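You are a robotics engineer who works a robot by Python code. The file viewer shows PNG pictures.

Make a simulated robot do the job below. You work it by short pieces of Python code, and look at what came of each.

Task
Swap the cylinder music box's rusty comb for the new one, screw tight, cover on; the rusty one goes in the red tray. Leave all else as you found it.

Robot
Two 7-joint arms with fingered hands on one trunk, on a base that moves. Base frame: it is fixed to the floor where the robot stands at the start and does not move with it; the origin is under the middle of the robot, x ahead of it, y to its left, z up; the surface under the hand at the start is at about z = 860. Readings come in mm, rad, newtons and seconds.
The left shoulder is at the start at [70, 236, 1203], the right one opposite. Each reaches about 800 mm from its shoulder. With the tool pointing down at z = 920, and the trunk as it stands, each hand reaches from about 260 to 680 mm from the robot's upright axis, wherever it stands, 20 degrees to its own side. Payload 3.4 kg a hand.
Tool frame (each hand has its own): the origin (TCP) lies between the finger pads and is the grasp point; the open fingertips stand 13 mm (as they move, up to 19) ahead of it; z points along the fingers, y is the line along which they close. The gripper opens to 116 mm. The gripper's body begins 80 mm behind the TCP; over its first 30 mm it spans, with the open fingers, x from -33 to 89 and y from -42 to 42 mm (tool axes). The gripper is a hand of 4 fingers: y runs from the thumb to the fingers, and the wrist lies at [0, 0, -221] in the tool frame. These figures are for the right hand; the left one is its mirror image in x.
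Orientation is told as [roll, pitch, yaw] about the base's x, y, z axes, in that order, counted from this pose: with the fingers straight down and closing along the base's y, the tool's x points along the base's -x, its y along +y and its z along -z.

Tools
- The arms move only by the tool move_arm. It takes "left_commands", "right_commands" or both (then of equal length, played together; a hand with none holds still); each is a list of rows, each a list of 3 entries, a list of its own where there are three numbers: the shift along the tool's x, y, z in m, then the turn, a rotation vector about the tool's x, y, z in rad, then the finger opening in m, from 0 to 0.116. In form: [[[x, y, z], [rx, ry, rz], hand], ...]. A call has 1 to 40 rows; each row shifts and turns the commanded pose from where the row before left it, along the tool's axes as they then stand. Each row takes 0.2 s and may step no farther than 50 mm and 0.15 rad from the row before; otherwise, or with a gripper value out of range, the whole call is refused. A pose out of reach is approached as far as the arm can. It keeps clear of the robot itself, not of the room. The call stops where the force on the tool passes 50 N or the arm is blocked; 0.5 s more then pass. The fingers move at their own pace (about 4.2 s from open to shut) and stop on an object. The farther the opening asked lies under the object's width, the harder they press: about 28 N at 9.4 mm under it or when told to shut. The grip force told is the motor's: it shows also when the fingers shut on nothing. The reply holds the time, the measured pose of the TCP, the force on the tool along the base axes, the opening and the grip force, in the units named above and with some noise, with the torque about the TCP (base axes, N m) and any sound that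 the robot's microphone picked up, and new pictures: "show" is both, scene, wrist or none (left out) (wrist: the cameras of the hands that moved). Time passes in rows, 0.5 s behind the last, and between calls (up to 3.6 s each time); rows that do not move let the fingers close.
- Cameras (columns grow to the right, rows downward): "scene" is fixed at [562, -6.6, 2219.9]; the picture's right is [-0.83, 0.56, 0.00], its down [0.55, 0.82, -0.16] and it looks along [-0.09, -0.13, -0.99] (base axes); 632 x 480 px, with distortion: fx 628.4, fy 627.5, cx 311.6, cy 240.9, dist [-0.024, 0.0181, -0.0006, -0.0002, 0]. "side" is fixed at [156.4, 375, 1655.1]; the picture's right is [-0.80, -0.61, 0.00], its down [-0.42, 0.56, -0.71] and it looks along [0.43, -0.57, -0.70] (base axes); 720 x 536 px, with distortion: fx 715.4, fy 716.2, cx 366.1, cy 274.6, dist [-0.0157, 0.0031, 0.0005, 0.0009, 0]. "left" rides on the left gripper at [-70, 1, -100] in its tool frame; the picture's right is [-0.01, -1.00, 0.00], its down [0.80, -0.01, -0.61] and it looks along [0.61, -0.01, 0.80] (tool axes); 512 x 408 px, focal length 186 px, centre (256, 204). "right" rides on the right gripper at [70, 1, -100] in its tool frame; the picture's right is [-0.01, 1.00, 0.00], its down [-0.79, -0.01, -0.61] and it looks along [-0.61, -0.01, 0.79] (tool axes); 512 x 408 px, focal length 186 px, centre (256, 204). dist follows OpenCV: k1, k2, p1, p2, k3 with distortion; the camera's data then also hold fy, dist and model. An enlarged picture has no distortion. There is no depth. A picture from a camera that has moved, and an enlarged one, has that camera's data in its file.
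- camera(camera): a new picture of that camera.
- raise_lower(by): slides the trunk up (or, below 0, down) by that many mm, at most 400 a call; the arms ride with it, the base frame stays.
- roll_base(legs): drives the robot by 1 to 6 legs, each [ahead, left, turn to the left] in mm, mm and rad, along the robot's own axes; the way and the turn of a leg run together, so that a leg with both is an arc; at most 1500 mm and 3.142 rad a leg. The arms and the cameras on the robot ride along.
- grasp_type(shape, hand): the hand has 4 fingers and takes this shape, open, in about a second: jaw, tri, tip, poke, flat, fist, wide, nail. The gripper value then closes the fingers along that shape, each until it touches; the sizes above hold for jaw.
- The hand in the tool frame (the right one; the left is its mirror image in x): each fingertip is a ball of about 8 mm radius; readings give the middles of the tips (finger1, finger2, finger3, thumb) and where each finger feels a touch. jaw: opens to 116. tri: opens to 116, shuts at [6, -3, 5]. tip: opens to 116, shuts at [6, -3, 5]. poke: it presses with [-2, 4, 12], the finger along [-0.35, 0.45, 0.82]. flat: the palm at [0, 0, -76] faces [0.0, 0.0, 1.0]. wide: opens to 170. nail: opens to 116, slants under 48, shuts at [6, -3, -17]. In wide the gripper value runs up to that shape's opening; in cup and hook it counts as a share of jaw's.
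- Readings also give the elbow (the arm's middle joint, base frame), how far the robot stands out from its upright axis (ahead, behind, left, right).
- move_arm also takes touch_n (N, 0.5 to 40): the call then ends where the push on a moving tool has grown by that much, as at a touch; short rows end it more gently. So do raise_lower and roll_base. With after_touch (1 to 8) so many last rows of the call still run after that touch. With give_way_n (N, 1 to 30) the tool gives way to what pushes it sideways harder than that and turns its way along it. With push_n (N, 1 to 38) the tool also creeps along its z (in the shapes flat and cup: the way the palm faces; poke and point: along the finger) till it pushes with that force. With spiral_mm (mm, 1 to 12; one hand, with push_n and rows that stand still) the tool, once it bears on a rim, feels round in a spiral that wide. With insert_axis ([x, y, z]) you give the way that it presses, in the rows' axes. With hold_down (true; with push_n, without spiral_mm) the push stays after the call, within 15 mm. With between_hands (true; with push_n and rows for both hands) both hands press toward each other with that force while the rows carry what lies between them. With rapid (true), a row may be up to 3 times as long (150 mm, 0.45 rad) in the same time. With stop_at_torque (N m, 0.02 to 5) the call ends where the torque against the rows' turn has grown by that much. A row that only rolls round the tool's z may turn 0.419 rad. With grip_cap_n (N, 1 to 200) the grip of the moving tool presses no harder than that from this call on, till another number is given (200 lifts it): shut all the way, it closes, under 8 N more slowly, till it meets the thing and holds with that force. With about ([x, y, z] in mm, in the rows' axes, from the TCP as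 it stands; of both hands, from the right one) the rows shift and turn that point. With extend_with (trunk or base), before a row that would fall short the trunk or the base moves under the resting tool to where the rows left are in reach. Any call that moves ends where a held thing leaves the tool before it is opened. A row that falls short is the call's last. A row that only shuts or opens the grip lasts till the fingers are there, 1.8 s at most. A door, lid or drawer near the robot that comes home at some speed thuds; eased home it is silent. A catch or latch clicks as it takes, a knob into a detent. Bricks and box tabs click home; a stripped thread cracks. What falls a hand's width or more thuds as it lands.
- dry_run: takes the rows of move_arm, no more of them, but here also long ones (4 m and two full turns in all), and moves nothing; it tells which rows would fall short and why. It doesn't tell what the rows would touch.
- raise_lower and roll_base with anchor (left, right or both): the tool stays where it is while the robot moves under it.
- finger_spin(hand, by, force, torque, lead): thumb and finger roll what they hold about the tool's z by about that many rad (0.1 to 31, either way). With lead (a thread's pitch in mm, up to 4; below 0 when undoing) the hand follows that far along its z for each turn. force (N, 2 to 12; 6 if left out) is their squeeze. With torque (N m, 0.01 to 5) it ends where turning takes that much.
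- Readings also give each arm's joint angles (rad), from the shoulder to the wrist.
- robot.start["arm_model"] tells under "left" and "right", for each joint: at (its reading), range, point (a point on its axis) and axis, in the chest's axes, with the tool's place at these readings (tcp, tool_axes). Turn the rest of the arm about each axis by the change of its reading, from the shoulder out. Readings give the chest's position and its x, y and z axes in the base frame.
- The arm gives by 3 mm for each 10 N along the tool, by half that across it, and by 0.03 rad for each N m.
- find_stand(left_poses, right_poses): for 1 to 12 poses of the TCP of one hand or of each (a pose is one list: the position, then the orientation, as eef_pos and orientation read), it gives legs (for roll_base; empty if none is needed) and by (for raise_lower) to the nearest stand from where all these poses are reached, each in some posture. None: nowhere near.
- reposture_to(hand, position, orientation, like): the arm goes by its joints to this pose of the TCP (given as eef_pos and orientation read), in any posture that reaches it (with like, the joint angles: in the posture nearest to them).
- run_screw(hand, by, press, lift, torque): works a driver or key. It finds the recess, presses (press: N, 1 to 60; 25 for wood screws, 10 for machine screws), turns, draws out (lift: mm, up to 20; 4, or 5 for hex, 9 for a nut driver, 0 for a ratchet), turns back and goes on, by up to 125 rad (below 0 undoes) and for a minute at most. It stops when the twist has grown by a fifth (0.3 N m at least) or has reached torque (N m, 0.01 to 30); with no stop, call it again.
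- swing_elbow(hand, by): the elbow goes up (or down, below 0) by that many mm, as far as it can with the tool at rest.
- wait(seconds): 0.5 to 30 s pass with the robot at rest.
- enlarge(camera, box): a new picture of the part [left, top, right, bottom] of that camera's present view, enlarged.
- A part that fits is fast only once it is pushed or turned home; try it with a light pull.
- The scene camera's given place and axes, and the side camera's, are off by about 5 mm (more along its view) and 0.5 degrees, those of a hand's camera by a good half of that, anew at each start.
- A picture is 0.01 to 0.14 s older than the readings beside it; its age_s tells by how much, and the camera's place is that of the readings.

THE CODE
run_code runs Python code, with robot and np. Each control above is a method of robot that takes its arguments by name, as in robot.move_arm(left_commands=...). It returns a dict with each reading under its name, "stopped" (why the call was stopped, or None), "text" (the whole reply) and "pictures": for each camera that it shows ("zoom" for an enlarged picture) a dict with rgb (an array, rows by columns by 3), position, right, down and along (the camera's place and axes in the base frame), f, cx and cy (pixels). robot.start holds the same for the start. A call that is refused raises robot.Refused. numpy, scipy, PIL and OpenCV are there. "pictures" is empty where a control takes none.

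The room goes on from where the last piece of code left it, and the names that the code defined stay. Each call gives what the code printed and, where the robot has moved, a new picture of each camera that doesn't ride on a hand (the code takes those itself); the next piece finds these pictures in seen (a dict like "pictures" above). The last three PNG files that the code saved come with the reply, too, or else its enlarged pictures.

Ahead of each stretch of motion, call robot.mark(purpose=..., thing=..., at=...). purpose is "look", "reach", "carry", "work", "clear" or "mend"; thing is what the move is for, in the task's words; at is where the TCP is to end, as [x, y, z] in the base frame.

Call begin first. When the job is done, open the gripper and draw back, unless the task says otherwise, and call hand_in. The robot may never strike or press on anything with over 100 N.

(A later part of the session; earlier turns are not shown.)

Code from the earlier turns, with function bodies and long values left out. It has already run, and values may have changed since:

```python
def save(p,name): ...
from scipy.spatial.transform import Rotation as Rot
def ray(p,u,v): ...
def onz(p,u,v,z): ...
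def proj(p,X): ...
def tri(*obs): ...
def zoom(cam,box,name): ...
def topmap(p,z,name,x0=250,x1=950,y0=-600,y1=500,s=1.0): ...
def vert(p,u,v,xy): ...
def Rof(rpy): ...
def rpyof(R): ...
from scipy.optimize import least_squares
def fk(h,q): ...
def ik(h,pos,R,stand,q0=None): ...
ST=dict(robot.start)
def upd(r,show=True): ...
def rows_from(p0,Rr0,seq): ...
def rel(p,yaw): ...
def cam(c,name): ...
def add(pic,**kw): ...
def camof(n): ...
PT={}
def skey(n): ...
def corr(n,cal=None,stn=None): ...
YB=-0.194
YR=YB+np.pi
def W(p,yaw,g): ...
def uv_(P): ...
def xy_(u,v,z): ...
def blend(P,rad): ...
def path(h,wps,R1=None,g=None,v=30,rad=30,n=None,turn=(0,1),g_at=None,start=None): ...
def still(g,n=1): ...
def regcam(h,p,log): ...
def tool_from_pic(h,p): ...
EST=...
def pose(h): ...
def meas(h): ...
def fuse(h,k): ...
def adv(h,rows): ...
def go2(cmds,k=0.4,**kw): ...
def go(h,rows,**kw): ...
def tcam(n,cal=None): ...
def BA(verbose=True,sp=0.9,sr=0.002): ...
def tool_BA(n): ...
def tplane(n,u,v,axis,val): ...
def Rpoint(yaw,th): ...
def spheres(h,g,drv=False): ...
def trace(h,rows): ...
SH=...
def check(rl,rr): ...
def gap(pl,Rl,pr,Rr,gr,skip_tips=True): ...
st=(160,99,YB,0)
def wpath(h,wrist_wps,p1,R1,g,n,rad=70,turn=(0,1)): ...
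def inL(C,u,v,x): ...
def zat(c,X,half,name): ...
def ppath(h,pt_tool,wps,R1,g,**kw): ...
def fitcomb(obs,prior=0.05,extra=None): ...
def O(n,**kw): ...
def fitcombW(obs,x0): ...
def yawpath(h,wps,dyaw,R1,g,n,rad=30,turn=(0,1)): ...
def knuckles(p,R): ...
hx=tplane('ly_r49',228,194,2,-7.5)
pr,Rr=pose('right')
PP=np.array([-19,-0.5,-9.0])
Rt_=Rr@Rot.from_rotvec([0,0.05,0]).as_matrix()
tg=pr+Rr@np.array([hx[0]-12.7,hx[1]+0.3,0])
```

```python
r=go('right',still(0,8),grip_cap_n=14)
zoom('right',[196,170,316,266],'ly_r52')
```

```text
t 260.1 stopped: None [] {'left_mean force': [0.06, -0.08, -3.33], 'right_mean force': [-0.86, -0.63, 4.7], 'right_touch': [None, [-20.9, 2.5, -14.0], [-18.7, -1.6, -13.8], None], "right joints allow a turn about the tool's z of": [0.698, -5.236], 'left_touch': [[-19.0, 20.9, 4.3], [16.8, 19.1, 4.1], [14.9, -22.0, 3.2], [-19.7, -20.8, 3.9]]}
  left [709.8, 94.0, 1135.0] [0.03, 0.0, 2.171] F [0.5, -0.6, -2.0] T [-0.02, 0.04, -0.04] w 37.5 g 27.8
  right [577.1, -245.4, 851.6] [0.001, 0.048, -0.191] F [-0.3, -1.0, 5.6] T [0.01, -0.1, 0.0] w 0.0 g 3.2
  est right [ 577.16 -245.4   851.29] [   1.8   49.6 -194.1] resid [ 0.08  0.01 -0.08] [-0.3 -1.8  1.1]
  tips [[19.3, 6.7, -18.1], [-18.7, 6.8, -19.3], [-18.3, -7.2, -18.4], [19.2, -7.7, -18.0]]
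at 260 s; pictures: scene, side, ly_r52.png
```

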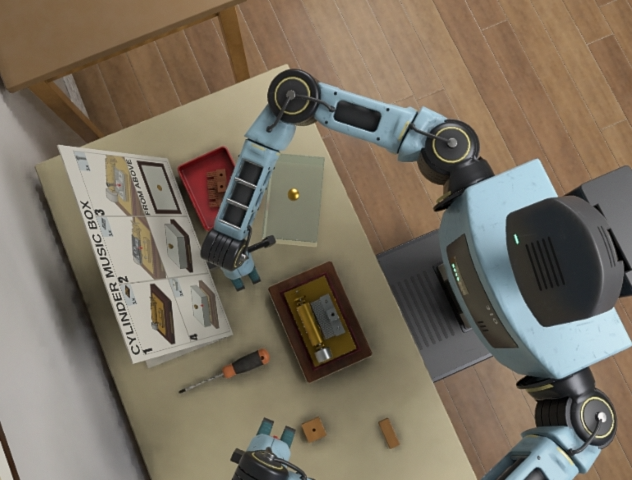

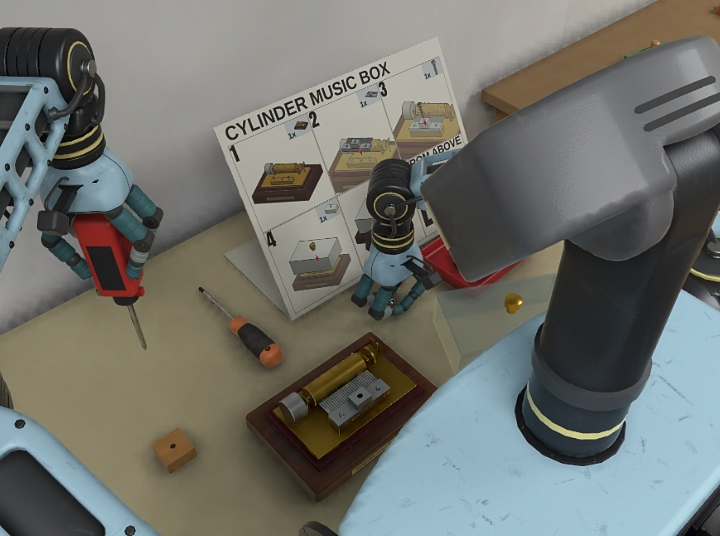

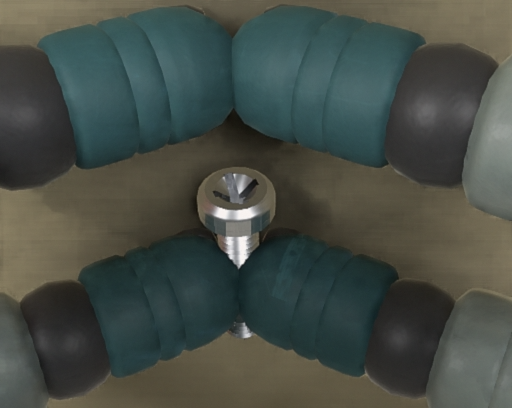

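```python
def Rdown(yaw,th):  # pointing forward with the camera underneath
    return Rpoint(yaw,th)@np.diag([-1,-1,1.])
for back,sidew in [(100,0),(130,0),(160,0),(130,-60)]:
    b=np.array([160,99,0])+xy_(-back,sidew,0); stb=(b[0],b[1],YB,0)
    for ph in [0,15]:
        Rf=Rdown(YB+np.radians(ph),np.radians(90)); pf=PT['HOLE']+[0,0,11]-Rf@np.array([19,0,-12.5])
        q,e,mg=ik('right',pf,Rf,stb,np.array([0.9,0.7,-1.3,2.1,-2.6,1.0,2.0])); q2,e2,mg2=ik('right',pf,Rf,stb,np.array([0.9,0.7,-1.3,2.1,0.5,-1.0,-1.0]))
        print(back,sidew,ph,np.linalg.norm(pf-221*Rf[:,2]-SH['right']-xy_(-back,sidew,0)).round(),q,round(e,1),round(mg,2),'|',q2,round(e2,1),round(mg2,2),fk('right',q2)[2][3].round())
    print('   left at screw',ik('left',PT['HOLE']+[0,0,180],Rof([0,0,1.0]),stb,np.array(ST['left_joint angles'])))
print(ST['right_joint angles'])
```

```text
100 0 0 331.0 [-0.06  0.44 -0.95  2.13 -1.27 -1.04 -0.18] 0.0 0.38 | [-0.06  0.44 -0.95  2.13 -1.27 -1.04 -0.18] 0.0 0.38 [  69. -332. -257.]
100 0 15 312.0 [-0.62 -0.21 -0.3   2.21 -2.31  0.17  0.4 ] 0.0 0.19 | [ 0.03  0.7  -0.97  2.21 -1.14 -0.84 -0.05] 0.0 0.3 [  89. -395. -223.]
   left at screw (array([ 2.04, -0.02, -1.74,  1.25, -1.07,  1.57,  0.85]), np.float64(0.003883007127404015), np.float64(0.3839248178749841))
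130 0 0 347.0 [ 0.02  0.42 -0.92  2.06 -1.2  -1.01 -0.19] 0.0 0.45 | [ 0.02  0.42 -0.92  2.06 -1.2  -1.01 -0.19] 0.0 0.45 [  89. -326. -258.]
130 0 15 330.0 [-0.51 -0.25 -0.26  2.14 -2.43  0.21  0.53] 0.0 0.15 | [ 0.08  0.66 -0.93  2.14 -1.07 -0.79 -0.07] 0.0 0.37 [ 103. -385. -228.]
   left at screw (array([ 2.  , -0.07, -1.74,  1.08, -1.1 ,  1.61,  0.75]), np.float64(0.0052276387536880214), np.float64(0.3287658182267823))
160 0 0 365.0 [ 0.1   0.4  -0.91  1.99 -1.14 -0.99 -0.18] 0.0 0.53 | [ 0.1   0.4  -0.91  1.99 -1.14 -0.99 -0.18] 0.0 0.53 [ 112. -321. -257.]
160 0 15 349.0 [-0.39 -0.27 -0.22  2.06 -2.51  0.24  0.62] 0.0 0.13 | [ 0.14  0.62 -0.9   2.06 -1.02 -0.73 -0.09] 0.0 0.46 [ 119. -376. -231.]
   left at screw (array([ 1.96, -0.15, -1.73,  0.87, -1.14,  1.65,  0.63]), np.float64(0.00834909548442721), np.float64(0.24950668041966284))
130 -60 0 379.0 [ 0.12  0.25 -1.05  1.92 -1.24 -1.1  -0.21] 0.0 0.59 | [ 0.12  0.25 -1.05  1.92 -1.24 -1.1  -0.21] 0.0 0.59 [ 114. -280. -267.]
130 -60 15 354.0 [-0.52 -0.4  -0.37  2.03 -2.44  0.14  0.36] 0.0 0.0 | [ 0.14  0.45 -1.02  2.03 -1.09 -0.84 -0.18] 0.0 0.48 [ 118. -334. -251.]
   left at screw (array([ 2.04,  0.15, -1.78,  1.32, -1.09,  1.57,  0.75]), np.float64(0.0025840511119662687), np.float64(0.4364665562625376))
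[1.48, 0.904, -1.85, 1.641, -1.621, 1.258, 2.32]
at 260 s; pictures: none, as the robot has not moved
```

```python
for ph in [-10,0,10,20]:
    Rf=Rdown(YB+np.radians(ph),np.radians(89)); pf=PT['HOLE']+[0,0,11]-Rf@np.array([19,0,-12.5])
    for dz in (0,80):
        q,e,mg=ik('right',pf+[0,0,dz],Rf,st,np.array([0.0,0.45,-0.95,2.2,-1.2,-1.0,-0.2])); print(ph,dz,np.linalg.norm(pf+[0,0,dz]-221*Rf[:,2]-SH['right']).round(),q,round(e,1),round(mg,2))
    print(robot.find_stand(right_poses=[list(map(float,np.r_[pf+[0,0,dz],rpyof(Rf)])) for dz in (0,40,80)])['text'])
pr,Rr=pose('right')
hx=tplane('ly_r52',236,203,2,-14.3); tx=tplane('ly_r52',240,331,2,-13); print(hx,tx,uv_(pr+Rr@hx))
```

```text
-10 0 314.0 [-0.31  0.37 -1.09  2.2  -1.62 -1.29 -0.18] 0.0 0.31
-10 80 260.0 [-0.3   0.29 -1.12  2.42 -1.57 -1.28 -0.48] 0.0 0.1
legs: []
by: 100.0
0 0 292.0 [-0.26  0.55 -1.12  2.29 -1.51 -1.19 -0.13] 0.0 0.22
0 80 233.0 [-0.28  0.47 -1.11  2.51 -1.43 -1.18 -0.45] 1.8 0.0
legs: []
by: 100.0
10 0 274.0 [-0.18  0.73 -1.15  2.36 -1.42 -1.09 -0.06] 0.0 0.15
10 80 210.0 [-0.43  0.51 -0.94  2.51 -1.42 -0.88 -0.37] 20.6 0.0
legs: []
by: 100.0
20 0 263.0 [-0.1   0.91 -1.18  2.41 -1.37 -0.97  0.06] 0.0 0.11
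20 80 195.0 [-0.56  0.54 -0.73  2.51 -1.37 -0.56 -0.29] 34.0 0.0
legs: []
by: 100.0
[ -5.87  -0.   -14.3 ] [-35.52  -0.03 -13.  ] [ 620.21 -129.55  865.28]
at 260 s; pictures: scene, side
```

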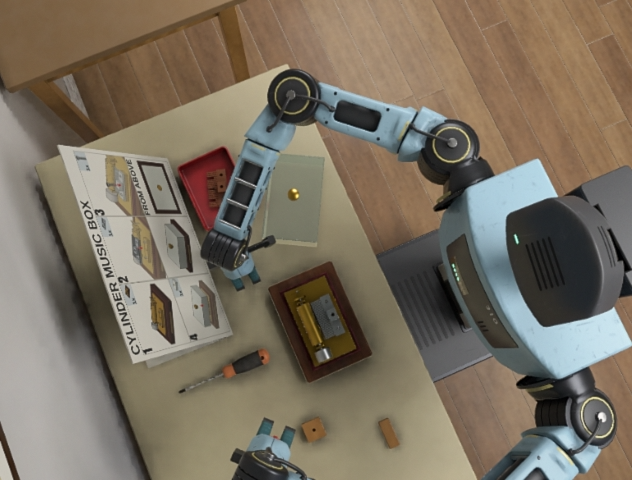

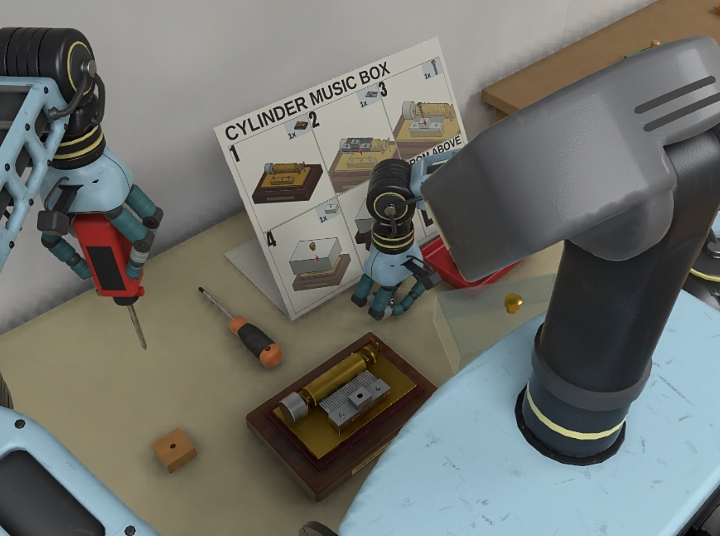

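```python
HC=pr+Rr@hx
R3_=Rof([0,0,YR])@Rot.from_rotvec([0,-0.03,0]).as_matrix(); PP=np.array([19,0,-9.0])
tg=HC+xy_(12,0,0); tg[2]=874; tgt=tg-R3_@PP
robot.mark(purpose="mend",thing="comb screw",at=list(map(float,tgt-[0,0,13])))
r=go('right',[[[0,0,-0.0012],[0,0,0],0.017]]+still(17,3),grip_cap_n=200)
pr,Rr=pose('right')
zs=[857,866,879,893,903,908]+[910]*18+[908,903,893,880,870,tgt[2]]
n=len(zs); fr=np.zeros(n); m=24; k=np.arange(m)+0.5; w=np.minimum(1,np.minimum(k,m-k)/2.5); fr[3:3+m]=np.cumsum(w)/w.sum(); fr[3+m:]=1
seq=[]
for z,t in zip(zs,fr):
    seq.append((np.r_[pr[:2]*(1-t)+tgt[:2]*t,z],Rof([0,0,YB+np.pi*t])@Rot.from_rotvec([0,0.05*(1-t)-0.03*t,0]).as_matrix(),17))
rr=rows_from(pr,Rr,seq); print(max(np.linalg.norm(r[1]) for r in rr)); d=robot.dry_run(right_commands=rr)['text']; print(d)
if d.startswith('every'):
    r=go('right',rr,k=0.7)
    zoom('right',[186,130,326,242],'ly_r53')
```

```text
t 261.5 stopped: None [] {'left_mean force': [-0.08, -0.03, -3.3], 'right_mean force': [0.1, -0.2, 3.28], 'right_touch': [None, [-23.1, 17.0, -9.4], [-22.8, -15.8, -8.8], None], "right joints allow a turn about the tool's z of": [0.698, -5.236], 'left_touch': [[-19.5, 21.0, 3.8], [17.5, 20.3, 4.8], [14.2, -22.1, 4.0], [-18.9, -20.9, 4.0]]}
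  left [709.7, 94.0, 1135.0] [0.03, 0.0, 2.171] F [0.1, 1.1, -3.4] T [0.04, 0.02, 0.01] w 37.5 g 28.1
  right [576.3, -245.6, 851.9] [0.001, 0.048, -0.191] F [-1.0, -0.6, 5.7] T [-0.02, -0.13, 0.02] w 18.2 g 0.1
  est right [ 576.83 -245.65  852.23] [   1.5   49.3 -193.6] resid [-0.98 -0.59 -0.66] [-0.8 -0.7  1.5]
  tips [[19.0, 16.7, -17.4], [-19.6, 19.0, -18.2], [-19.2, -18.2, -17.9], [18.9, -17.6, -17.2]]
0.14549117057837135
every row is in reach
right fingertips at the last pose, as now bent (base frame): [[592.0, -267.0, 880.0], [555.0, -261.0, 882.0], [562.0, -225.0, 882.0], [599.0, -234.0, 880.0]]
t 268.0 stopped: None [] {'left_touch': [[-19.7, 21.1, 4.5], [16.8, 19.7, 4.4], [15.0, -22.0, 3.5], [-19.1, -21.3, 3.9]], "right joints allow a turn about the tool's z of": [3.665, -2.094]}
  left [710.2, 93.7, 1134.8] [0.03, 0.0, 2.171] F [0.2, 0.6, -3.3] T [-0.01, -0.01, 0.01] w 37.5 g 27.2
  right [577.0, -244.1, 864.0] [-0.001, -0.034, 2.947] F [0.2, 0.8, 0.2] T [0.01, 0.02, 0.03] w 16.3 g 0.0
  est right [ 576.79 -244.96  864.08] [  -0.3  -33.9 2946.4] resid [ 0.45  0.48 -2.14] [ 1.5  5.4 -1.7]
  tips [[19.0, 16.7, -17.4], [-19.2, 17.4, -16.8], [-18.1, -16.2, -16.8], [18.9, -17.6, -17.2]]
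at 268 s; pictures: scene, side, ly_r53.png
```

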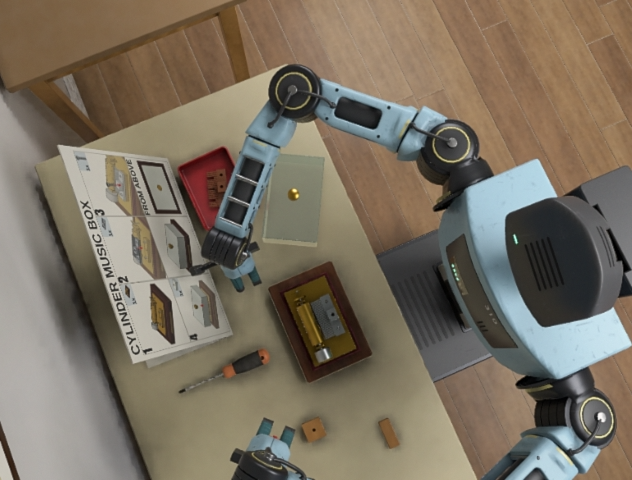

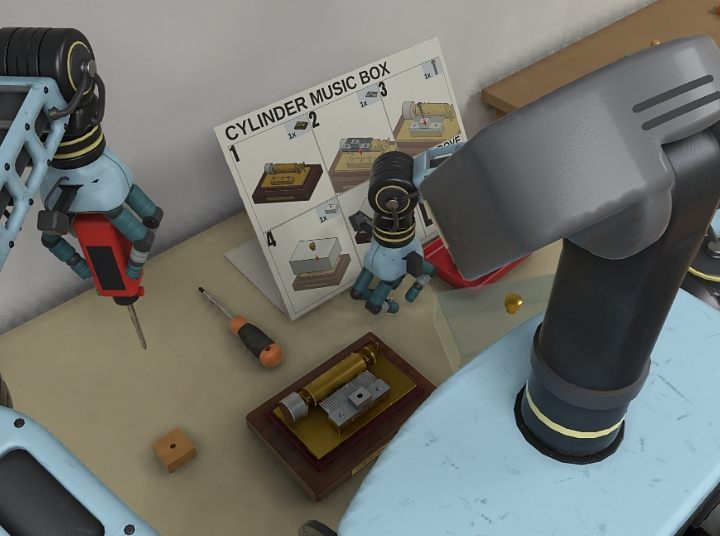

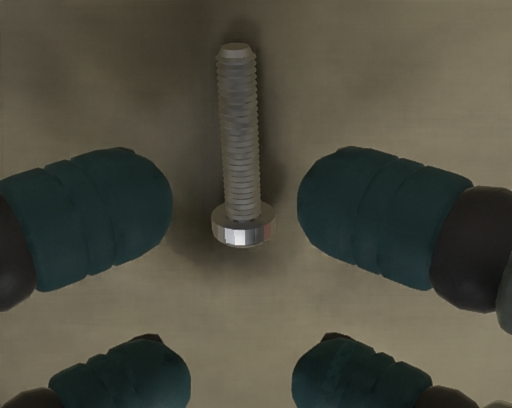

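```python
pr,Rr=pose('right')
def tz(n,u,v,zw,P):
    o,d=ray(tcam(n),u,v); o=P[0]+P[1]@o; d=P[1]@d; return o+d*(zw-o[2])/d[2]
hc=tz('ly_r53',243.5,224,865.1,(pr,Rr)); tp=tz('ly_r53',235,47,863,(pr,Rr)); print(uv_(hc),uv_(tp))
a=(tp-hc)/np.linalg.norm(tp-hc); tg=hc+12*a; tg[2]=863.5
r=go('right',ppath('right',PP,[tg],R3_,17,n=3)+[[[0,0,0.001],[0,0,0],0.017]]*7,touch_n=3)
zoom('right',[186,130,326,242],'ly_r54')
r=go('right',still(0,12),grip_cap_n=6,push_n=3.5)
zoom('right',[186,130,326,242],'ly_r55')
```

```text
[ 617.8  -129.93  865.1 ] [ 648.15 -129.26  863.  ]
t 270.3 stopped: stopped in row 9 (right hand): the force on the tool changed by as much as was asked; the commanded pose now lies on the row's line, as far along as the tool got [] {'right_touch': [None, None, None, [22.1, -13.3, -7.9]], 'stopped in row 9 (right hand)': "the force on the tool changed by as much as was asked; the commanded pose now lies on the row's line, as far along as the tool got", 'left_touch': [[-18.5, 21.3, 4.0], [16.6, 19.4, 3.9], [14.6, -21.6, 3.1], [-18.9, -20.7, 4.3]], "right joints allow a turn about the tool's z of": [3.84, -2.094]}
  left [710.1, 93.7, 1134.7] [0.03, 0.0, 2.171] F [-0.5, 0.3, -2.8] T [-0.01, -0.02, -0.04] w 37.5 g 27.6
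  right [574.0, -245.7, 852.3] [0.0, -0.033, 2.944] F [-0.7, 0.0, 1.1] T [-0.02, -0.01, -0.04] w 16.7 g 0.0
  est right [ 573.68 -245.5   851.78] [  -0.6  -33.7 2944.1] resid [-0.17 -0.61  3.71] [ 1.3  3.5 -3.5]
  tips [[18.9, 16.9, -18.3], [-19.2, 17.4, -16.8], [-18.1, -16.2, -16.8], [19.1, -16.2, -17.3]]
t 273.6 stopped: None [] {'left_mean force': [-0.03, -0.09, -3.04], 'right_mean force': [-0.37, 0.38, 3.07], 'right_touch': [[18.0, 2.4, -15.3], None, None, [17.9, -1.8, -14.8]], "right joints allow a turn about the tool's z of": [3.84, -2.094], 'left_touch': [[-18.8, 21.2, 4.0], [17.0, 19.8, 4.3], [15.1, -22.6, 3.8], [-18.5, -21.6, 3.9]]}
  left [709.9, 94.0, 1134.9] [0.03, 0.0, 2.171] F [-0.4, -0.3, -2.2] T [-0.01, 0.02, 0.01] w 37.5 g 28.0
  right [572.3, -245.0, 852.0] [-0.001, -0.029, 2.946] F [-1.5, 0.2, 3.5] T [-0.01, -0.01, 0.02] w 0.0 g 5.3
  est right [ 572.82 -245.35  851.63] [  -0.1  -28.9 2945.7] resid [-0.86  0.15 -0.16] [-1.5 -4.6  1.6]
  tips [[18.4, 7.0, -18.5], [-19.0, 6.0, -19.4], [-19.9, -6.0, -17.5], [18.9, -6.0, -18.2]]
at 274 s; pictures: scene, side, ly_r54.png, ly_r55.png
```

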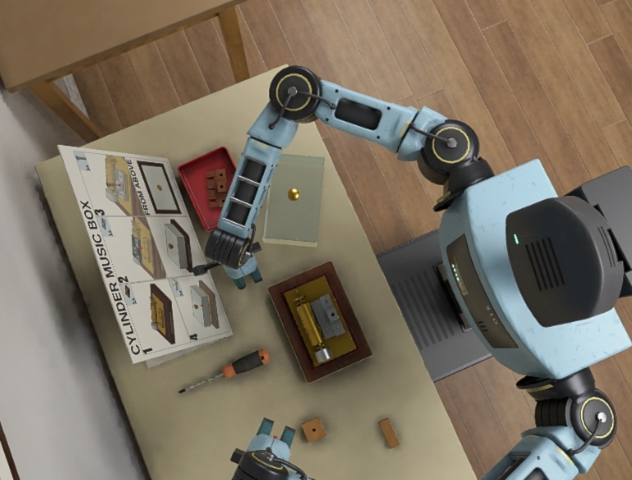

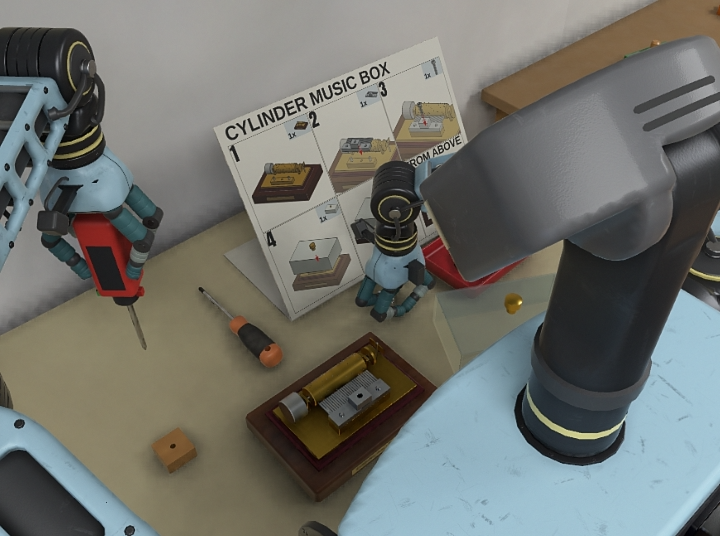

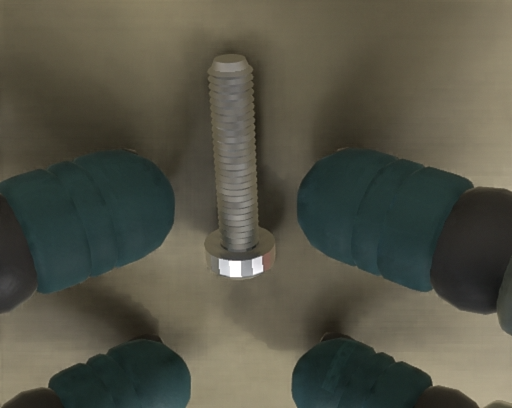

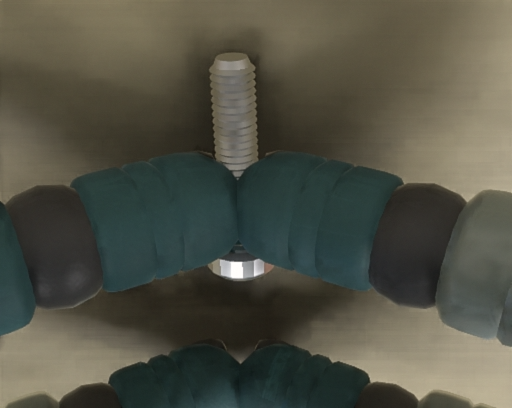

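```python
pr,Rr=pose('right')
robot.mark(purpose="carry",thing="comb screw",at=list(map(float,PT['HOLE']+xy_(12.5,0,30))))
r=go('right',path('right',[pr+[0,0,9]],g=0,n=3))
zoom('right',[186,130,326,242],'ly_r56');zoom('side',[345,265,425,325],'ly_s56')
```

```text
t 274.7 stopped: None [] {'right_touch': [[18.4, 2.0, -11.2], None, None, [19.7, -2.0, -9.7]], 'left_touch': [[-19.7, 20.2, 3.7], [16.8, 20.7, 3.8], [15.6, -21.9, 4.2], [-18.7, -20.9, 3.6]], "right joints allow a turn about the tool's z of": [3.84, -2.094]}
  left [710.1, 93.7, 1134.9] [0.03, 0.0, 2.171] F [-0.6, 0.2, -3.4] T [-0.02, 0.02, -0.02] w 37.5 g 27.9
  right [572.8, -244.5, 858.6] [0.0, -0.031, 2.944] F [0.3, -0.9, -0.3] T [-0.02, -0.02, -0.01] w 0.0 g 5.7
  est right [ 572.71 -245.51  859.68] [  -0.  -30. 2945.] resid [-0.26 -0.39 -2.37] [ 0.3  2.8 -1.7]
  tips [[19.1, 5.6, -18.2], [-20.3, 6.1, -18.4], [-19.9, -6.0, -17.5], [18.9, -6.0, -18.2]]
at 275 s; pictures: scene, side, ly_r56.png, ly_s56.png
```

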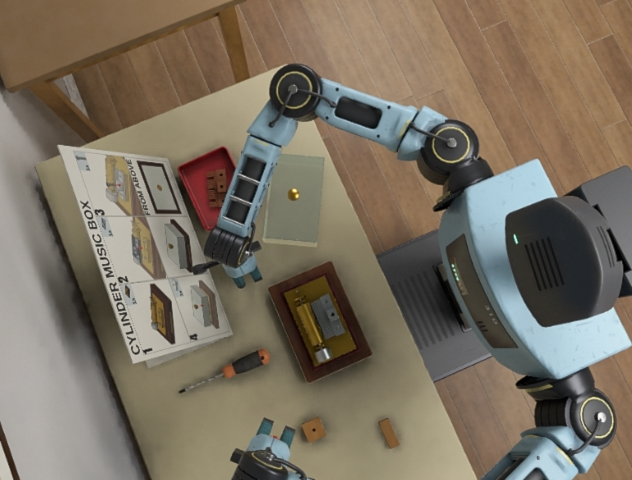

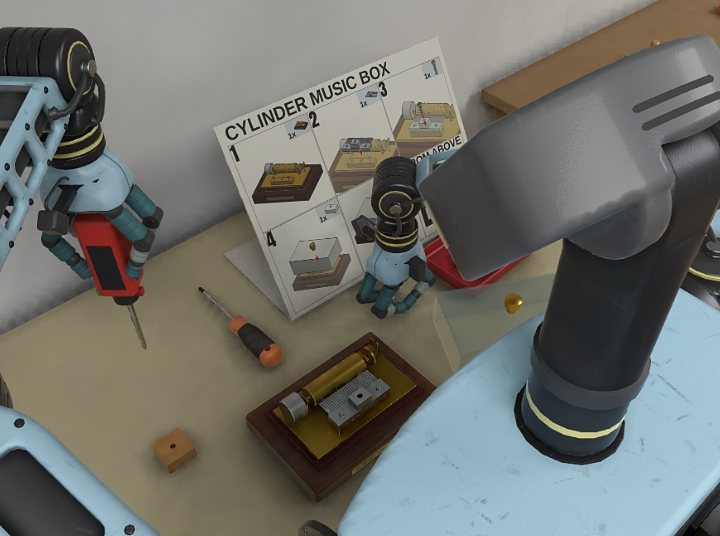

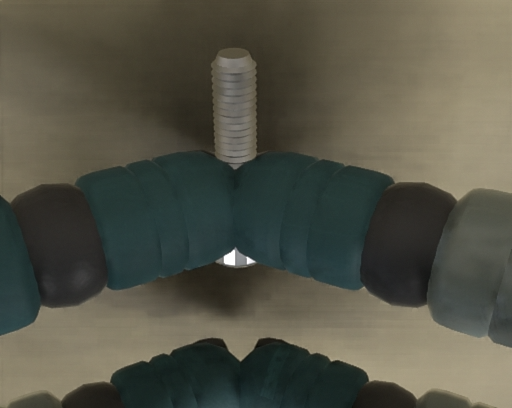

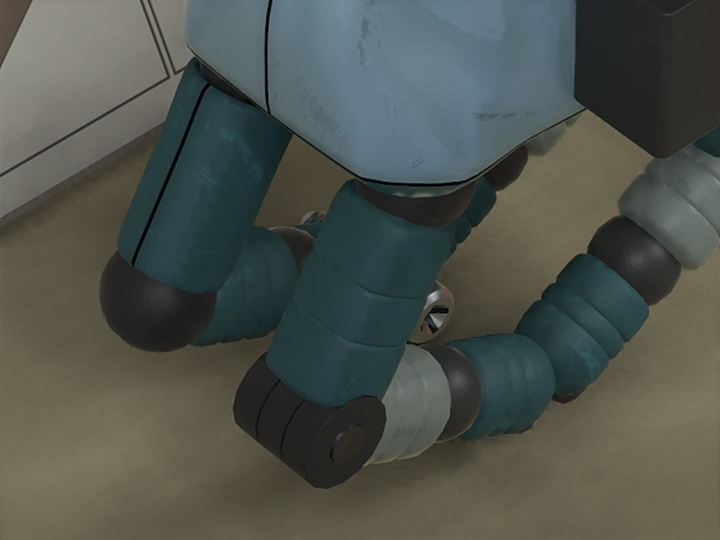

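```python
pr,Rr=pose('right')
up=xy_(610,-70,1040)
rr=path('right',[pr+[0,0,75],up],Rof([0,0,YR]),g=0,v=22,rad=30)
print(robot.dry_run(right_commands=rr)['text'])
r=go('right',rr)
if not r['stopped']:
    r=upd(robot.roll_base(legs=[[-130,0,0]])); fuse('left',1.0);fuse('right',1.0); print(r['robot x, y, heading'],r['chest position'],r['chest axes'],r['right_joint angles'])
zoom('right',[186,130,326,242],'ly_r57');cam('left','L57')
```

```text
every row is in reach
right fingertips at the last pose, as now bent (base frame): [[603.0, -196.0, 1056.0], [565.0, -189.0, 1056.0], [568.0, -177.0, 1056.0], [605.0, -184.0, 1056.0]]
t 278.3 stopped: None [] {'right_touch': [[19.6, 1.6, -11.6], None, None, [19.1, -1.6, -12.0]], 'left_touch': [[-19.0, 20.9, 4.5], [16.7, 20.0, 4.1], [15.4, -22.0, 4.1], [-19.4, -21.4, 4.0]], "right joints allow a turn about the tool's z of": [3.665, -2.269]}
  left [710.1, 93.8, 1134.8] [0.03, 0.0, 2.171] F [-0.8, 0.8, -3.1] T [0.01, 0.0, 0.0] w 37.5 g 28.7
  right [585.8, -186.6, 1038.3] [-0.001, -0.001, 2.945] F [0.0, 0.2, -0.2] T [-0.02, -0.02, 0.04] w 0.0 g 5.7
  est right [ 585.16 -186.46 1039.36] [  -0.6   -0.1 2946.3] resid [ 0.26 -0.45 -1.61] [ 1.6  0.  -3.2]
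  tips [[19.1, 5.6, -18.2], [-20.3, 6.1, -18.4], [-19.9, -6.0, -17.5], [18.9, -6.0, -18.2]]
t 279.4 stopped: None [] {'right_touch': [[18.7, 1.4, -10.8], None, None, [19.8, -2.3, -10.9]], 'left_touch': [[-19.4, 21.1, 3.6], [17.3, 20.4, 5.0], [15.1, -22.4, 4.4], [-19.3, -20.7, 4.3]]}
  left [575.8, 119.6, 1135.9] [0.028, 0.001, 2.171] F [-2.0, 0.0, -2.5] T [-0.04, -0.08, 0.01] w 37.5 g 28.0
  right [449.1, -159.2, 1039.7] [-0.004, 0.004, 2.945] F [0.1, -1.3, -0.4] T [-0.04, -0.07, 0.0] w 0.0 g 6.5
  est left [ 575.66  119.57 1136.61] [  28.3    2.7 2169.9] resid [-136.46   24.91    1.53] [-1.6 -2.2 -1.1]
  est right [ 448.97 -159.8  1039.97] [  -2.7    3.2 2944. ] resid [-136.2    26.66    0.61] [ 1.4 -3.7 -2.4]
[24.1, 126.7, -0.192] [22.8, 127.1, 1203.2] [[0.981, -0.1938, 0.0022], [0.1938, 0.981, 0.0004], [-0.0022, 0.0, 1.0]] [1.777, 0.853, -1.649, 1.778, -1.422, 1.616, -0.644]
at 279 s; pictures: scene, side, ly_r57.png, L57.png
```

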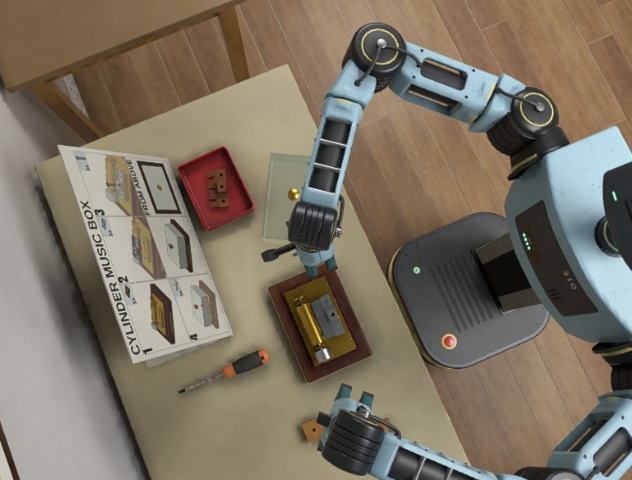

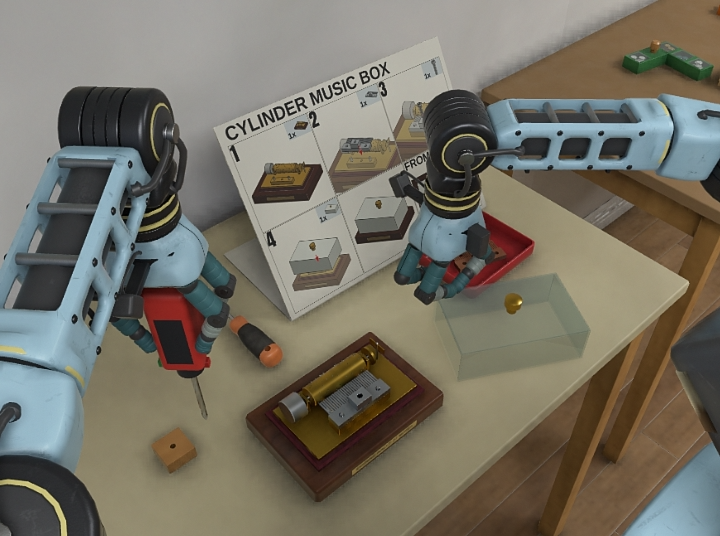

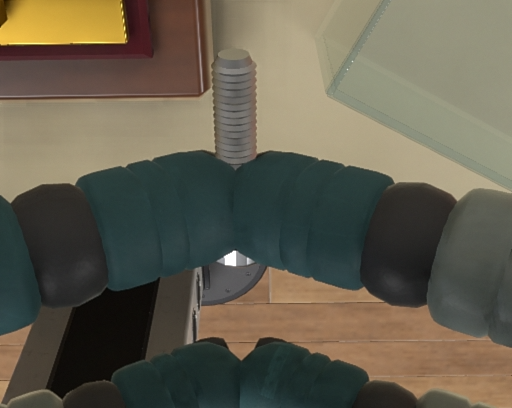

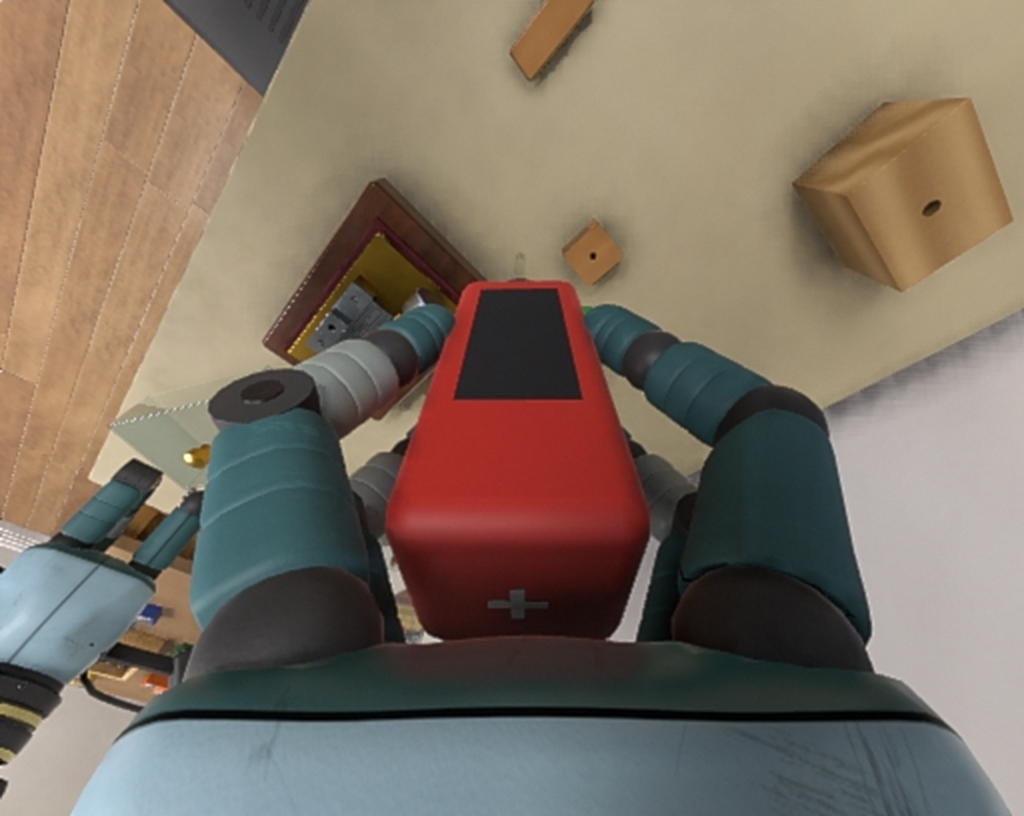

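```python
st=(21.5,127,YB,0)
SH={h:np.array([24,127,1202])+Rot.from_euler('z',YB).apply([67,s*236,0]) for h,s in(('left',1),('right',-1))}
def fkw(h,q):
    p,R,P=fk(h,q); Rz=Rot.from_euler('z',st[2]).as_matrix(); o=np.array([st[0]+3,st[1],1201.7]); return Rz@p+o,Rz@R,[Rz@x+o for x in P]
RF=Rdown(YB+0.05,np.radians(90)); PIN=np.array([19,0,-12.5])
HOV=PT['HOLE']+[0,0,85]-RF@PIN
qg,e,mg=ik('right',HOV,RF,st,np.array([0.02,0.42,-0.92,2.06,-1.2,-1.01,-0.19])); print(qg,e,mg,uv_(HOV))
qs=np.array(ST['right_joint angles']); pl,Rl=pose('left'); seq=[]
for t in np.linspace(0,1,11):
    p,R,P=fkw('right',qs*(1-t)+qg*t); B=spheres('right',60); b=B[:,:3]@R.T+p
    print(uv_(p).round(),'elbow',uv_(P[3]).round(),'low',(b[:,2]-B[:,3]).min().round(),'gap',gap(pl,Rl,p,R,60,False)[0]); seq.append((p,R,0))
print(robot.dry_run(right_commands=rows_from(*pose('right'),seq[1:]+[(HOV-[0,0,74],RF,0)]))['text'])
print(robot.dry_run(right_commands=rows_from(*pose('right'),[(HOV,RF,0),(HOV-[0,0,74],RF,0)]))['text'])
print(rpyof(RF),np.abs(Rof(rpyof(RF))-RF).max())
```

```text
[ 0.08  0.41 -0.84  2.25 -0.94 -1.01 -0.47] 0.0033219326365940736 0.26433771809701057 [ 491.53   55.07 1037.97]
[ 470.  -69. 1039.] elbow [ 264. -294. 1242.] low 1025.0 gap 184
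[ 458.   22. 1006.] elbow [ 276. -285. 1210.] low 981.0 gap 129
[435. 107. 997.] elbow [ 282. -275. 1176.] low 962.0 gap 82
[ 410.  178. 1012.] elbow [ 282. -266. 1140.] low 969.0 gap 71
[ 395.  229. 1044.] elbow [ 275. -256. 1104.] low 984.0 gap 62
[ 395.  255. 1085.] elbow [ 262. -246. 1068.] low 1010.0 gap 45
[ 412.  254. 1120.] elbow [ 242. -236. 1035.] low 1024.0 gap 22
[ 441.  228. 1137.] elbow [ 216. -226. 1004.] low 1011.0 gap 1
[ 472.  181. 1130.] elbow [ 184. -216.  979.] low 1000.0 gap 18
[ 493.  121. 1095.] elbow [ 147. -206.  959.] low 979.0 gap 46
[ 492.   55. 1038.] elbow [ 107. -196.  945.] low 942.0 gap 101
every row is in reach
right fingertips at the last pose, as now bent (base frame): [[479.0, -33.0, 943.0], [479.0, -33.0, 981.0], [478.0, -45.0, 981.0], [478.0, -45.0, 943.0]]
right hand would fall short: row 1, 2 (row 1: the arm would meet the robot's body; short by 17.0 mm and 0.419 rad; another posture of the arm reaches the last pose; with extend_with the robot looks for a place from which the rows are in reach)
right fingertips at the last pose, as now bent (base frame): [[479.0, -33.0, 943.0], [479.0, -33.0, 981.0], [478.0, -45.0, 981.0], [478.0, -45.0, 943.0]]
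solution.py:74: UserWarning: Gimbal lock detected. Setting third angle to zero since it is not possible to uniquely determine all angles.
[-0.14 -1.57  0.  ] 1.1102230246251565e-16
at 279 s; pictures: scene, side
```

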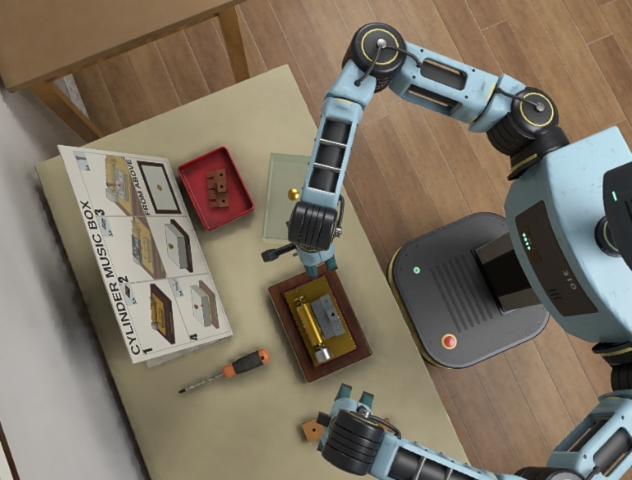

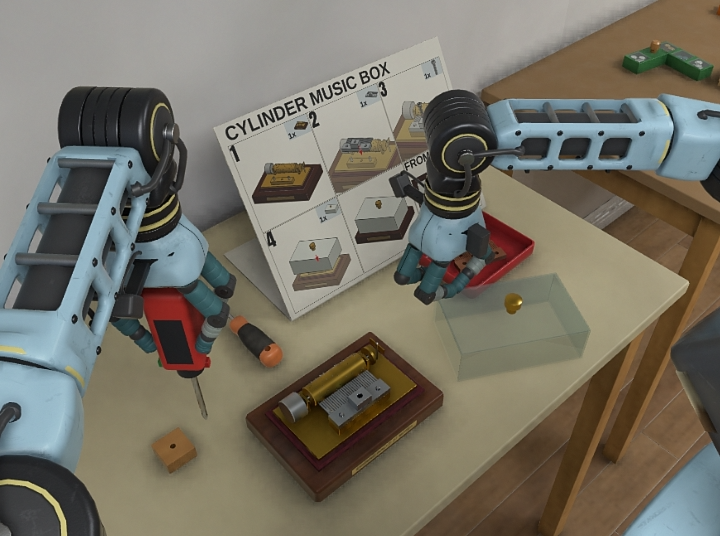

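```python
import warnings; warnings.filterwarnings('ignore')
for (tp_,ph,th) in [((500,-90,1075),20,85),((490,-50,1070),28,85)]:
    RV=Rdown(YB+np.radians(ph),np.radians(th)); PV=xy_(*tp_)
    qg,e,mg=ik('right',PV,RV,st,np.array([0.3,0.8,-0.92,2.06,-1.0,-0.8,-0.3])); print(qg,e,mg)
    for t in np.linspace(0,1,11):
        p,R,P=fkw('right',qs*(1-t)+qg*t); B=spheres('right',60); b=B[:,:3]@R.T+p; i=(b[:,2]-B[:,3]).argmin()
        print('  ',uv_(p).round(),'elbow',uv_(P[3]).round(),'low',(b[:,2]-B[:,3]).min().round(),uv_(b[i])[:2].round(),'gap',gap(pl,Rl,p,R,60,False)[0])
```

```text
[ 0.31  1.54 -0.75  2.43 -0.6  -0.58  0.35] 0.00718363648587938 0.08773885512370949
   [ 470.  -69. 1039.] elbow [ 264. -294. 1242.] low 1025.0 [ 451. -107.] gap 184
   [ 459.  -21. 1018.] elbow [ 254. -307. 1214.] low 993.0 [473. -58.] gap 160
   [ 450.   19. 1014.] elbow [ 240. -320. 1190.] low 979.0 [458. -14.] gap 142
   [ 447.   47. 1024.] elbow [ 222. -331. 1171.] low 981.0 [448.  20.] gap 124
   [ 451.   60. 1040.] elbow [ 201. -342. 1157.] low 993.0 [445.  43.] gap 116
   [ 461.   58. 1058.] elbow [ 179. -352. 1149.] low 1004.0 [420.  13.] gap 113
   [ 474.   43. 1073.] elbow [ 158. -360. 1146.] low 1017.0 [421.  16.] gap 123
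   [ 488.   18. 1083.] elbow [ 137. -367. 1149.] low 1010.0 [449. -90.] gap 147
   [ 498.  -15. 1086.] elbow [ 119. -373. 1156.] low 1002.0 [ 433. -103.] gap 159
   [ 502.  -52. 1083.] elbow [ 105. -377. 1168.] low 995.0 [ 416. -116.] gap 185
   [ 500.  -90. 1075.] elbow [  95. -379. 1183.] low 988.0 [ 399. -127.] gap 217
[ 0.31  1.47 -0.75  2.42 -0.63 -0.47  0.29] 0.007072859854872859 0.09515184747491245
   [ 470.  -69. 1039.] elbow [ 264. -294. 1242.] low 1025.0 [ 451. -107.] gap 184
   [ 457.  -20. 1017.] elbow [ 256. -306. 1214.] low 992.0 [472. -57.] gap 160
   [ 446.   21. 1012.] elbow [ 243. -317. 1190.] low 977.0 [455. -12.] gap 141
   [ 440.   51. 1020.] elbow [ 227. -328. 1170.] low 977.0 [442.  24.] gap 126
   [ 440.   68. 1035.] elbow [ 208. -338. 1154.] low 988.0 [435.  50.] gap 114
   [ 447.   72. 1052.] elbow [ 187. -347. 1144.] low 999.0 [410.  22.] gap 111
   [ 458.   63. 1067.] elbow [ 167. -355. 1139.] low 1011.0 [408.  30.] gap 110
   [ 471.   44. 1078.] elbow [ 146. -362. 1138.] low 1007.0 [445. -69.] gap 128
   [ 482.   17. 1081.] elbow [ 128. -368. 1143.] low 999.0 [429. -80.] gap 145
   [ 489.  -16. 1079.] elbow [ 113. -373. 1151.] low 991.0 [412. -91.] gap 161
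   [ 490.  -50. 1070.] elbow [ 101. -377. 1163.] low 983.0 [ 395. -101.] gap 189
at 279 s; pictures: none, as the robot has not moved
```

```python
def ikn(h,pos,R,qref):
    def f(q):
        p,Rq,_=fkw(h,q); return np.r_[p-pos,300*Rot.from_matrix(Rq@R.T).as_rotvec(),0.3*(q-qref)]
    return least_squares(f,qref).x
for (tp_,ph,th) in [((545,-20,1065),15,85),((560,-50,1065),12,85),((530,0,1060),15,85)]:
    RV=Rdown(YB+np.radians(ph),np.radians(th)); PV=xy_(*tp_)
    qg=ikn('right',PV,RV,np.array([0.3,0.7,-0.9,2.2,-0.9,-0.8,-0.3])); lo=[];gp=[];vv=[]
    for t in np.linspace(0,1,21):
        p,R,P=fkw('right',qs*(1-t)+qg*t); B=spheres('right',60); b=B[:,:3]@R.T+p; lo.append((b[:,2]-B[:,3]).min()); gp.append(gap(pl,Rl,p,R,60,False)[0]); vv.append(uv_(p)[1])
    print(tp_,qg,'elbow',uv_(P[3]).round(),'low',round(min(lo)),'gap',min(gp),'vmax',round(max(vv)))
```

```text
(545, -20, 1065) [ 0.42  0.98 -0.79  2.29 -0.32 -0.79 -0.29] elbow [ 154. -323. 1056.] low 978 gap 17 vmax 158
(560, -50, 1065) [ 0.41  1.02 -0.75  2.25 -0.31 -0.77 -0.26] elbow [ 150. -330. 1065.] low 978 gap 21 vmax 145
(530, 0, 1060) [ 0.38  0.92 -0.81  2.32 -0.37 -0.85 -0.33] elbow [ 154. -311. 1041.] low 973 gap 11 vmax 173
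at 279 s; pictures: none, as the robot has not moved
```

```python
for (tp_,ph,th) in [((535,-110,1070),20,85),((530,-90,1065),28,85)]:
    RV=Rdown(YB+np.radians(ph),np.radians(th)); PV=xy_(*tp_)
    qg=ikn('right',PV,RV,np.array([0.3,1.0,-0.8,2.2,-0.6,-0.7,-0.1])); lo=[];gp=[];vv=[];seq=[]
    for t in np.linspace(0,1,13):
        p,R,P=fkw('right',qs*(1-t)+qg*t); B=spheres('right',60); b=B[:,:3]@R.T+p; lo.append((b[:,2]-B[:,3]).min()); gp.append(gap(pl,Rl,p,R,60,False)[0]); vv.append(uv_(p)[1]); seq.append((p,R,0))
    print(tp_,qg,'elbow',uv_(P[3]).round(),'low',round(min(lo)),'gap',min(gp),'vmax',round(max(vv)))
    sv=EST['right']; EST['right']=(PV,RV)
    H2=PT['HOLE']+[0,0,27]-RF@PIN
    rr=path('right',[np.r_[H2[:2],1050],H2],RF,g=0,n=18,rad=35,turn=(0.05,0.65)); q=qg
    for p,R,g in trace('right',rr):
        q=ikn('right',p,R,q); print('   ',uv_(p).round(),'cam',uv_(p+R@np.array([89,0,-82])).round(),q,gap(pl,Rl,p,R,60,False)[0]); seq.append((p,R,0))
    EST['right']=sv
    print(robot.dry_run(right_commands=rows_from(*pose('right'),seq[1:]))['text'])
```

```text
(535, -110, 1070) [ 0.28  1.46 -0.66  2.28 -0.57 -0.46  0.3 ] elbow [ 102. -376. 1162.] low 981 gap 112 vmax 57
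    [ 534. -108. 1070.] cam [ 450. -138.  988.] [ 0.28  1.45 -0.67  2.28 -0.56 -0.46  0.29] 228
    [ 532. -100. 1069.] cam [ 448. -131.  987.] [ 0.29  1.43 -0.68  2.29 -0.53 -0.48  0.24] 222
    [ 529.  -88. 1067.] cam [ 445. -118.  986.] [ 0.31  1.39 -0.71  2.32 -0.49 -0.52  0.16] 212
    [ 525.  -73. 1066.] cam [ 441. -101.  983.] [ 0.33  1.32 -0.74  2.34 -0.46 -0.6   0.08] 198
    [ 522.  -59. 1064.] cam [437. -84. 981.] [ 0.35  1.24 -0.78  2.37 -0.46 -0.71 -0.  ] 185
    [ 518.  -44. 1062.] cam [433. -65. 978.] [ 0.35  1.15 -0.82  2.38 -0.49 -0.82 -0.07] 172
    [ 514.  -30. 1060.] cam [430. -46. 975.] [ 0.36  1.04 -0.86  2.38 -0.54 -0.92 -0.13] 159
    [ 510.  -15. 1059.] cam [427. -27. 972.] [ 0.36  0.94 -0.9   2.38 -0.6  -1.02 -0.19] 148
    [ 506.   -0. 1057.] cam [423.  -9. 969.] [ 0.36  0.84 -0.95  2.36 -0.67 -1.1  -0.23] 137
    [ 502.   14. 1055.] cam [420.   9. 966.] [ 0.37  0.75 -0.99  2.33 -0.73 -1.16 -0.26] 128
    [ 499.   28. 1051.] cam [417.  24. 962.] [ 0.37  0.68 -1.02  2.31 -0.78 -1.2  -0.28] 118
    [ 495.   41. 1044.] cam [413.  37. 955.] [ 0.36  0.63 -1.05  2.28 -0.82 -1.22 -0.28] 109
    [ 493.   51. 1032.] cam [411.  47. 943.] [ 0.35  0.6  -1.08  2.24 -0.87 -1.22 -0.26] 105
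    [ 492.   55. 1018.] cam [410.  51. 929.] [ 0.34  0.59 -1.1   2.2  -0.91 -1.21 -0.22] 107
    [ 492.   55. 1003.] cam [410.  51. 914.] [ 0.32  0.59 -1.12  2.16 -0.95 -1.19 -0.18] 114
    [492.  55. 990.] cam [410.  51. 901.] [ 0.31  0.59 -1.13  2.13 -0.98 -1.18 -0.14] 121
    [492.  55. 983.] cam [410.  51. 894.] [ 0.31  0.59 -1.14  2.11 -1.   -1.17 -0.11] 123
    [492.  55. 980.] cam [410.  51. 891.] [ 0.31  0.59 -1.14  2.1  -1.01 -1.17 -0.11] 122
every row is in reach
right fingertips at the last pose, as now bent (base frame): [[479.0, -33.0, 959.0], [480.0, -33.0, 997.0], [478.0, -45.0, 997.0], [478.0, -45.0, 959.0]]
(530, -90, 1065) [ 0.12  1.41 -0.49  2.23 -0.69 -0.27  0.37] elbow [  99. -374. 1149.] low 977 gap 121 vmax 52
    [ 529.  -88. 1065.] cam [ 450. -130.  983.] [ 0.13  1.41 -0.5   2.24 -0.68 -0.28  0.35] 220
    [ 528.  -81. 1064.] cam [ 449. -123.  983.] [ 0.17  1.39 -0.54  2.25 -0.63 -0.29  0.3 ] 215
    [ 525.  -70. 1063.] cam [ 446. -111.  981.] [ 0.22  1.37 -0.6   2.27 -0.56 -0.34  0.2 ] 205
    [ 521.  -57. 1062.] cam [441. -95. 979.] [ 0.26  1.32 -0.67  2.31 -0.5  -0.43  0.09] 193
    [ 518.  -44. 1060.] cam [437. -77. 977.] [ 0.29  1.24 -0.72  2.34 -0.47 -0.56 -0.  ] 180
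    [ 514.  -30. 1059.] cam [432. -58. 974.] [ 0.3   1.14 -0.77  2.37 -0.49 -0.7  -0.09] 168
    [ 511.  -17. 1057.] cam [428. -39. 972.] [ 0.31  1.03 -0.82  2.38 -0.53 -0.84 -0.16] 155
    [ 507.   -4. 1056.] cam [424. -19. 969.] [ 0.31  0.91 -0.87  2.37 -0.6  -0.97 -0.22] 144
    [ 504.    9. 1055.] cam [421.  -1. 967.] [ 0.32  0.79 -0.92  2.35 -0.68 -1.07 -0.27] 133
    [ 500.   22. 1052.] cam [418.  16. 963.] [ 0.32  0.7  -0.96  2.32 -0.76 -1.14 -0.3 ] 123
    [ 497.   35. 1047.] cam [415.  31. 958.] [ 0.32  0.63 -0.99  2.29 -0.81 -1.18 -0.31] 113
    [ 494.   46. 1039.] cam [412.  42. 950.] [ 0.31  0.59 -1.02  2.26 -0.86 -1.19 -0.3 ] 107
    [ 492.   53. 1028.] cam [410.  49. 939.] [ 0.3   0.57 -1.05  2.23 -0.9  -1.18 -0.28] 105
    [ 492.   55. 1014.] cam [410.  51. 925.] [ 0.29  0.57 -1.06  2.19 -0.94 -1.17 -0.24] 109
    [ 492.   55. 1001.] cam [410.  51. 912.] [ 0.28  0.57 -1.08  2.16 -0.97 -1.15 -0.2 ] 115
    [492.  55. 989.] cam [410.  51. 900.] [ 0.27  0.57 -1.09  2.13 -1.   -1.14 -0.16] 121
    [492.  55. 982.] cam [410.  51. 893.] [ 0.26  0.57 -1.09  2.11 -1.02 -1.14 -0.14] 122
    [492.  55. 980.] cam [410.  51. 891.] [ 0.26  0.57 -1.1   2.1  -1.02 -1.13 -0.13] 122
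every row is in reach
right fingertips at the last pose, as now bent (base frame): [[479.0, -34.0, 959.0], [479.0, -34.0, 997.0], [478.0, -45.0, 997.0], [478.0, -45.0, 959.0]]
at 279 s; pictures: scene, side
```

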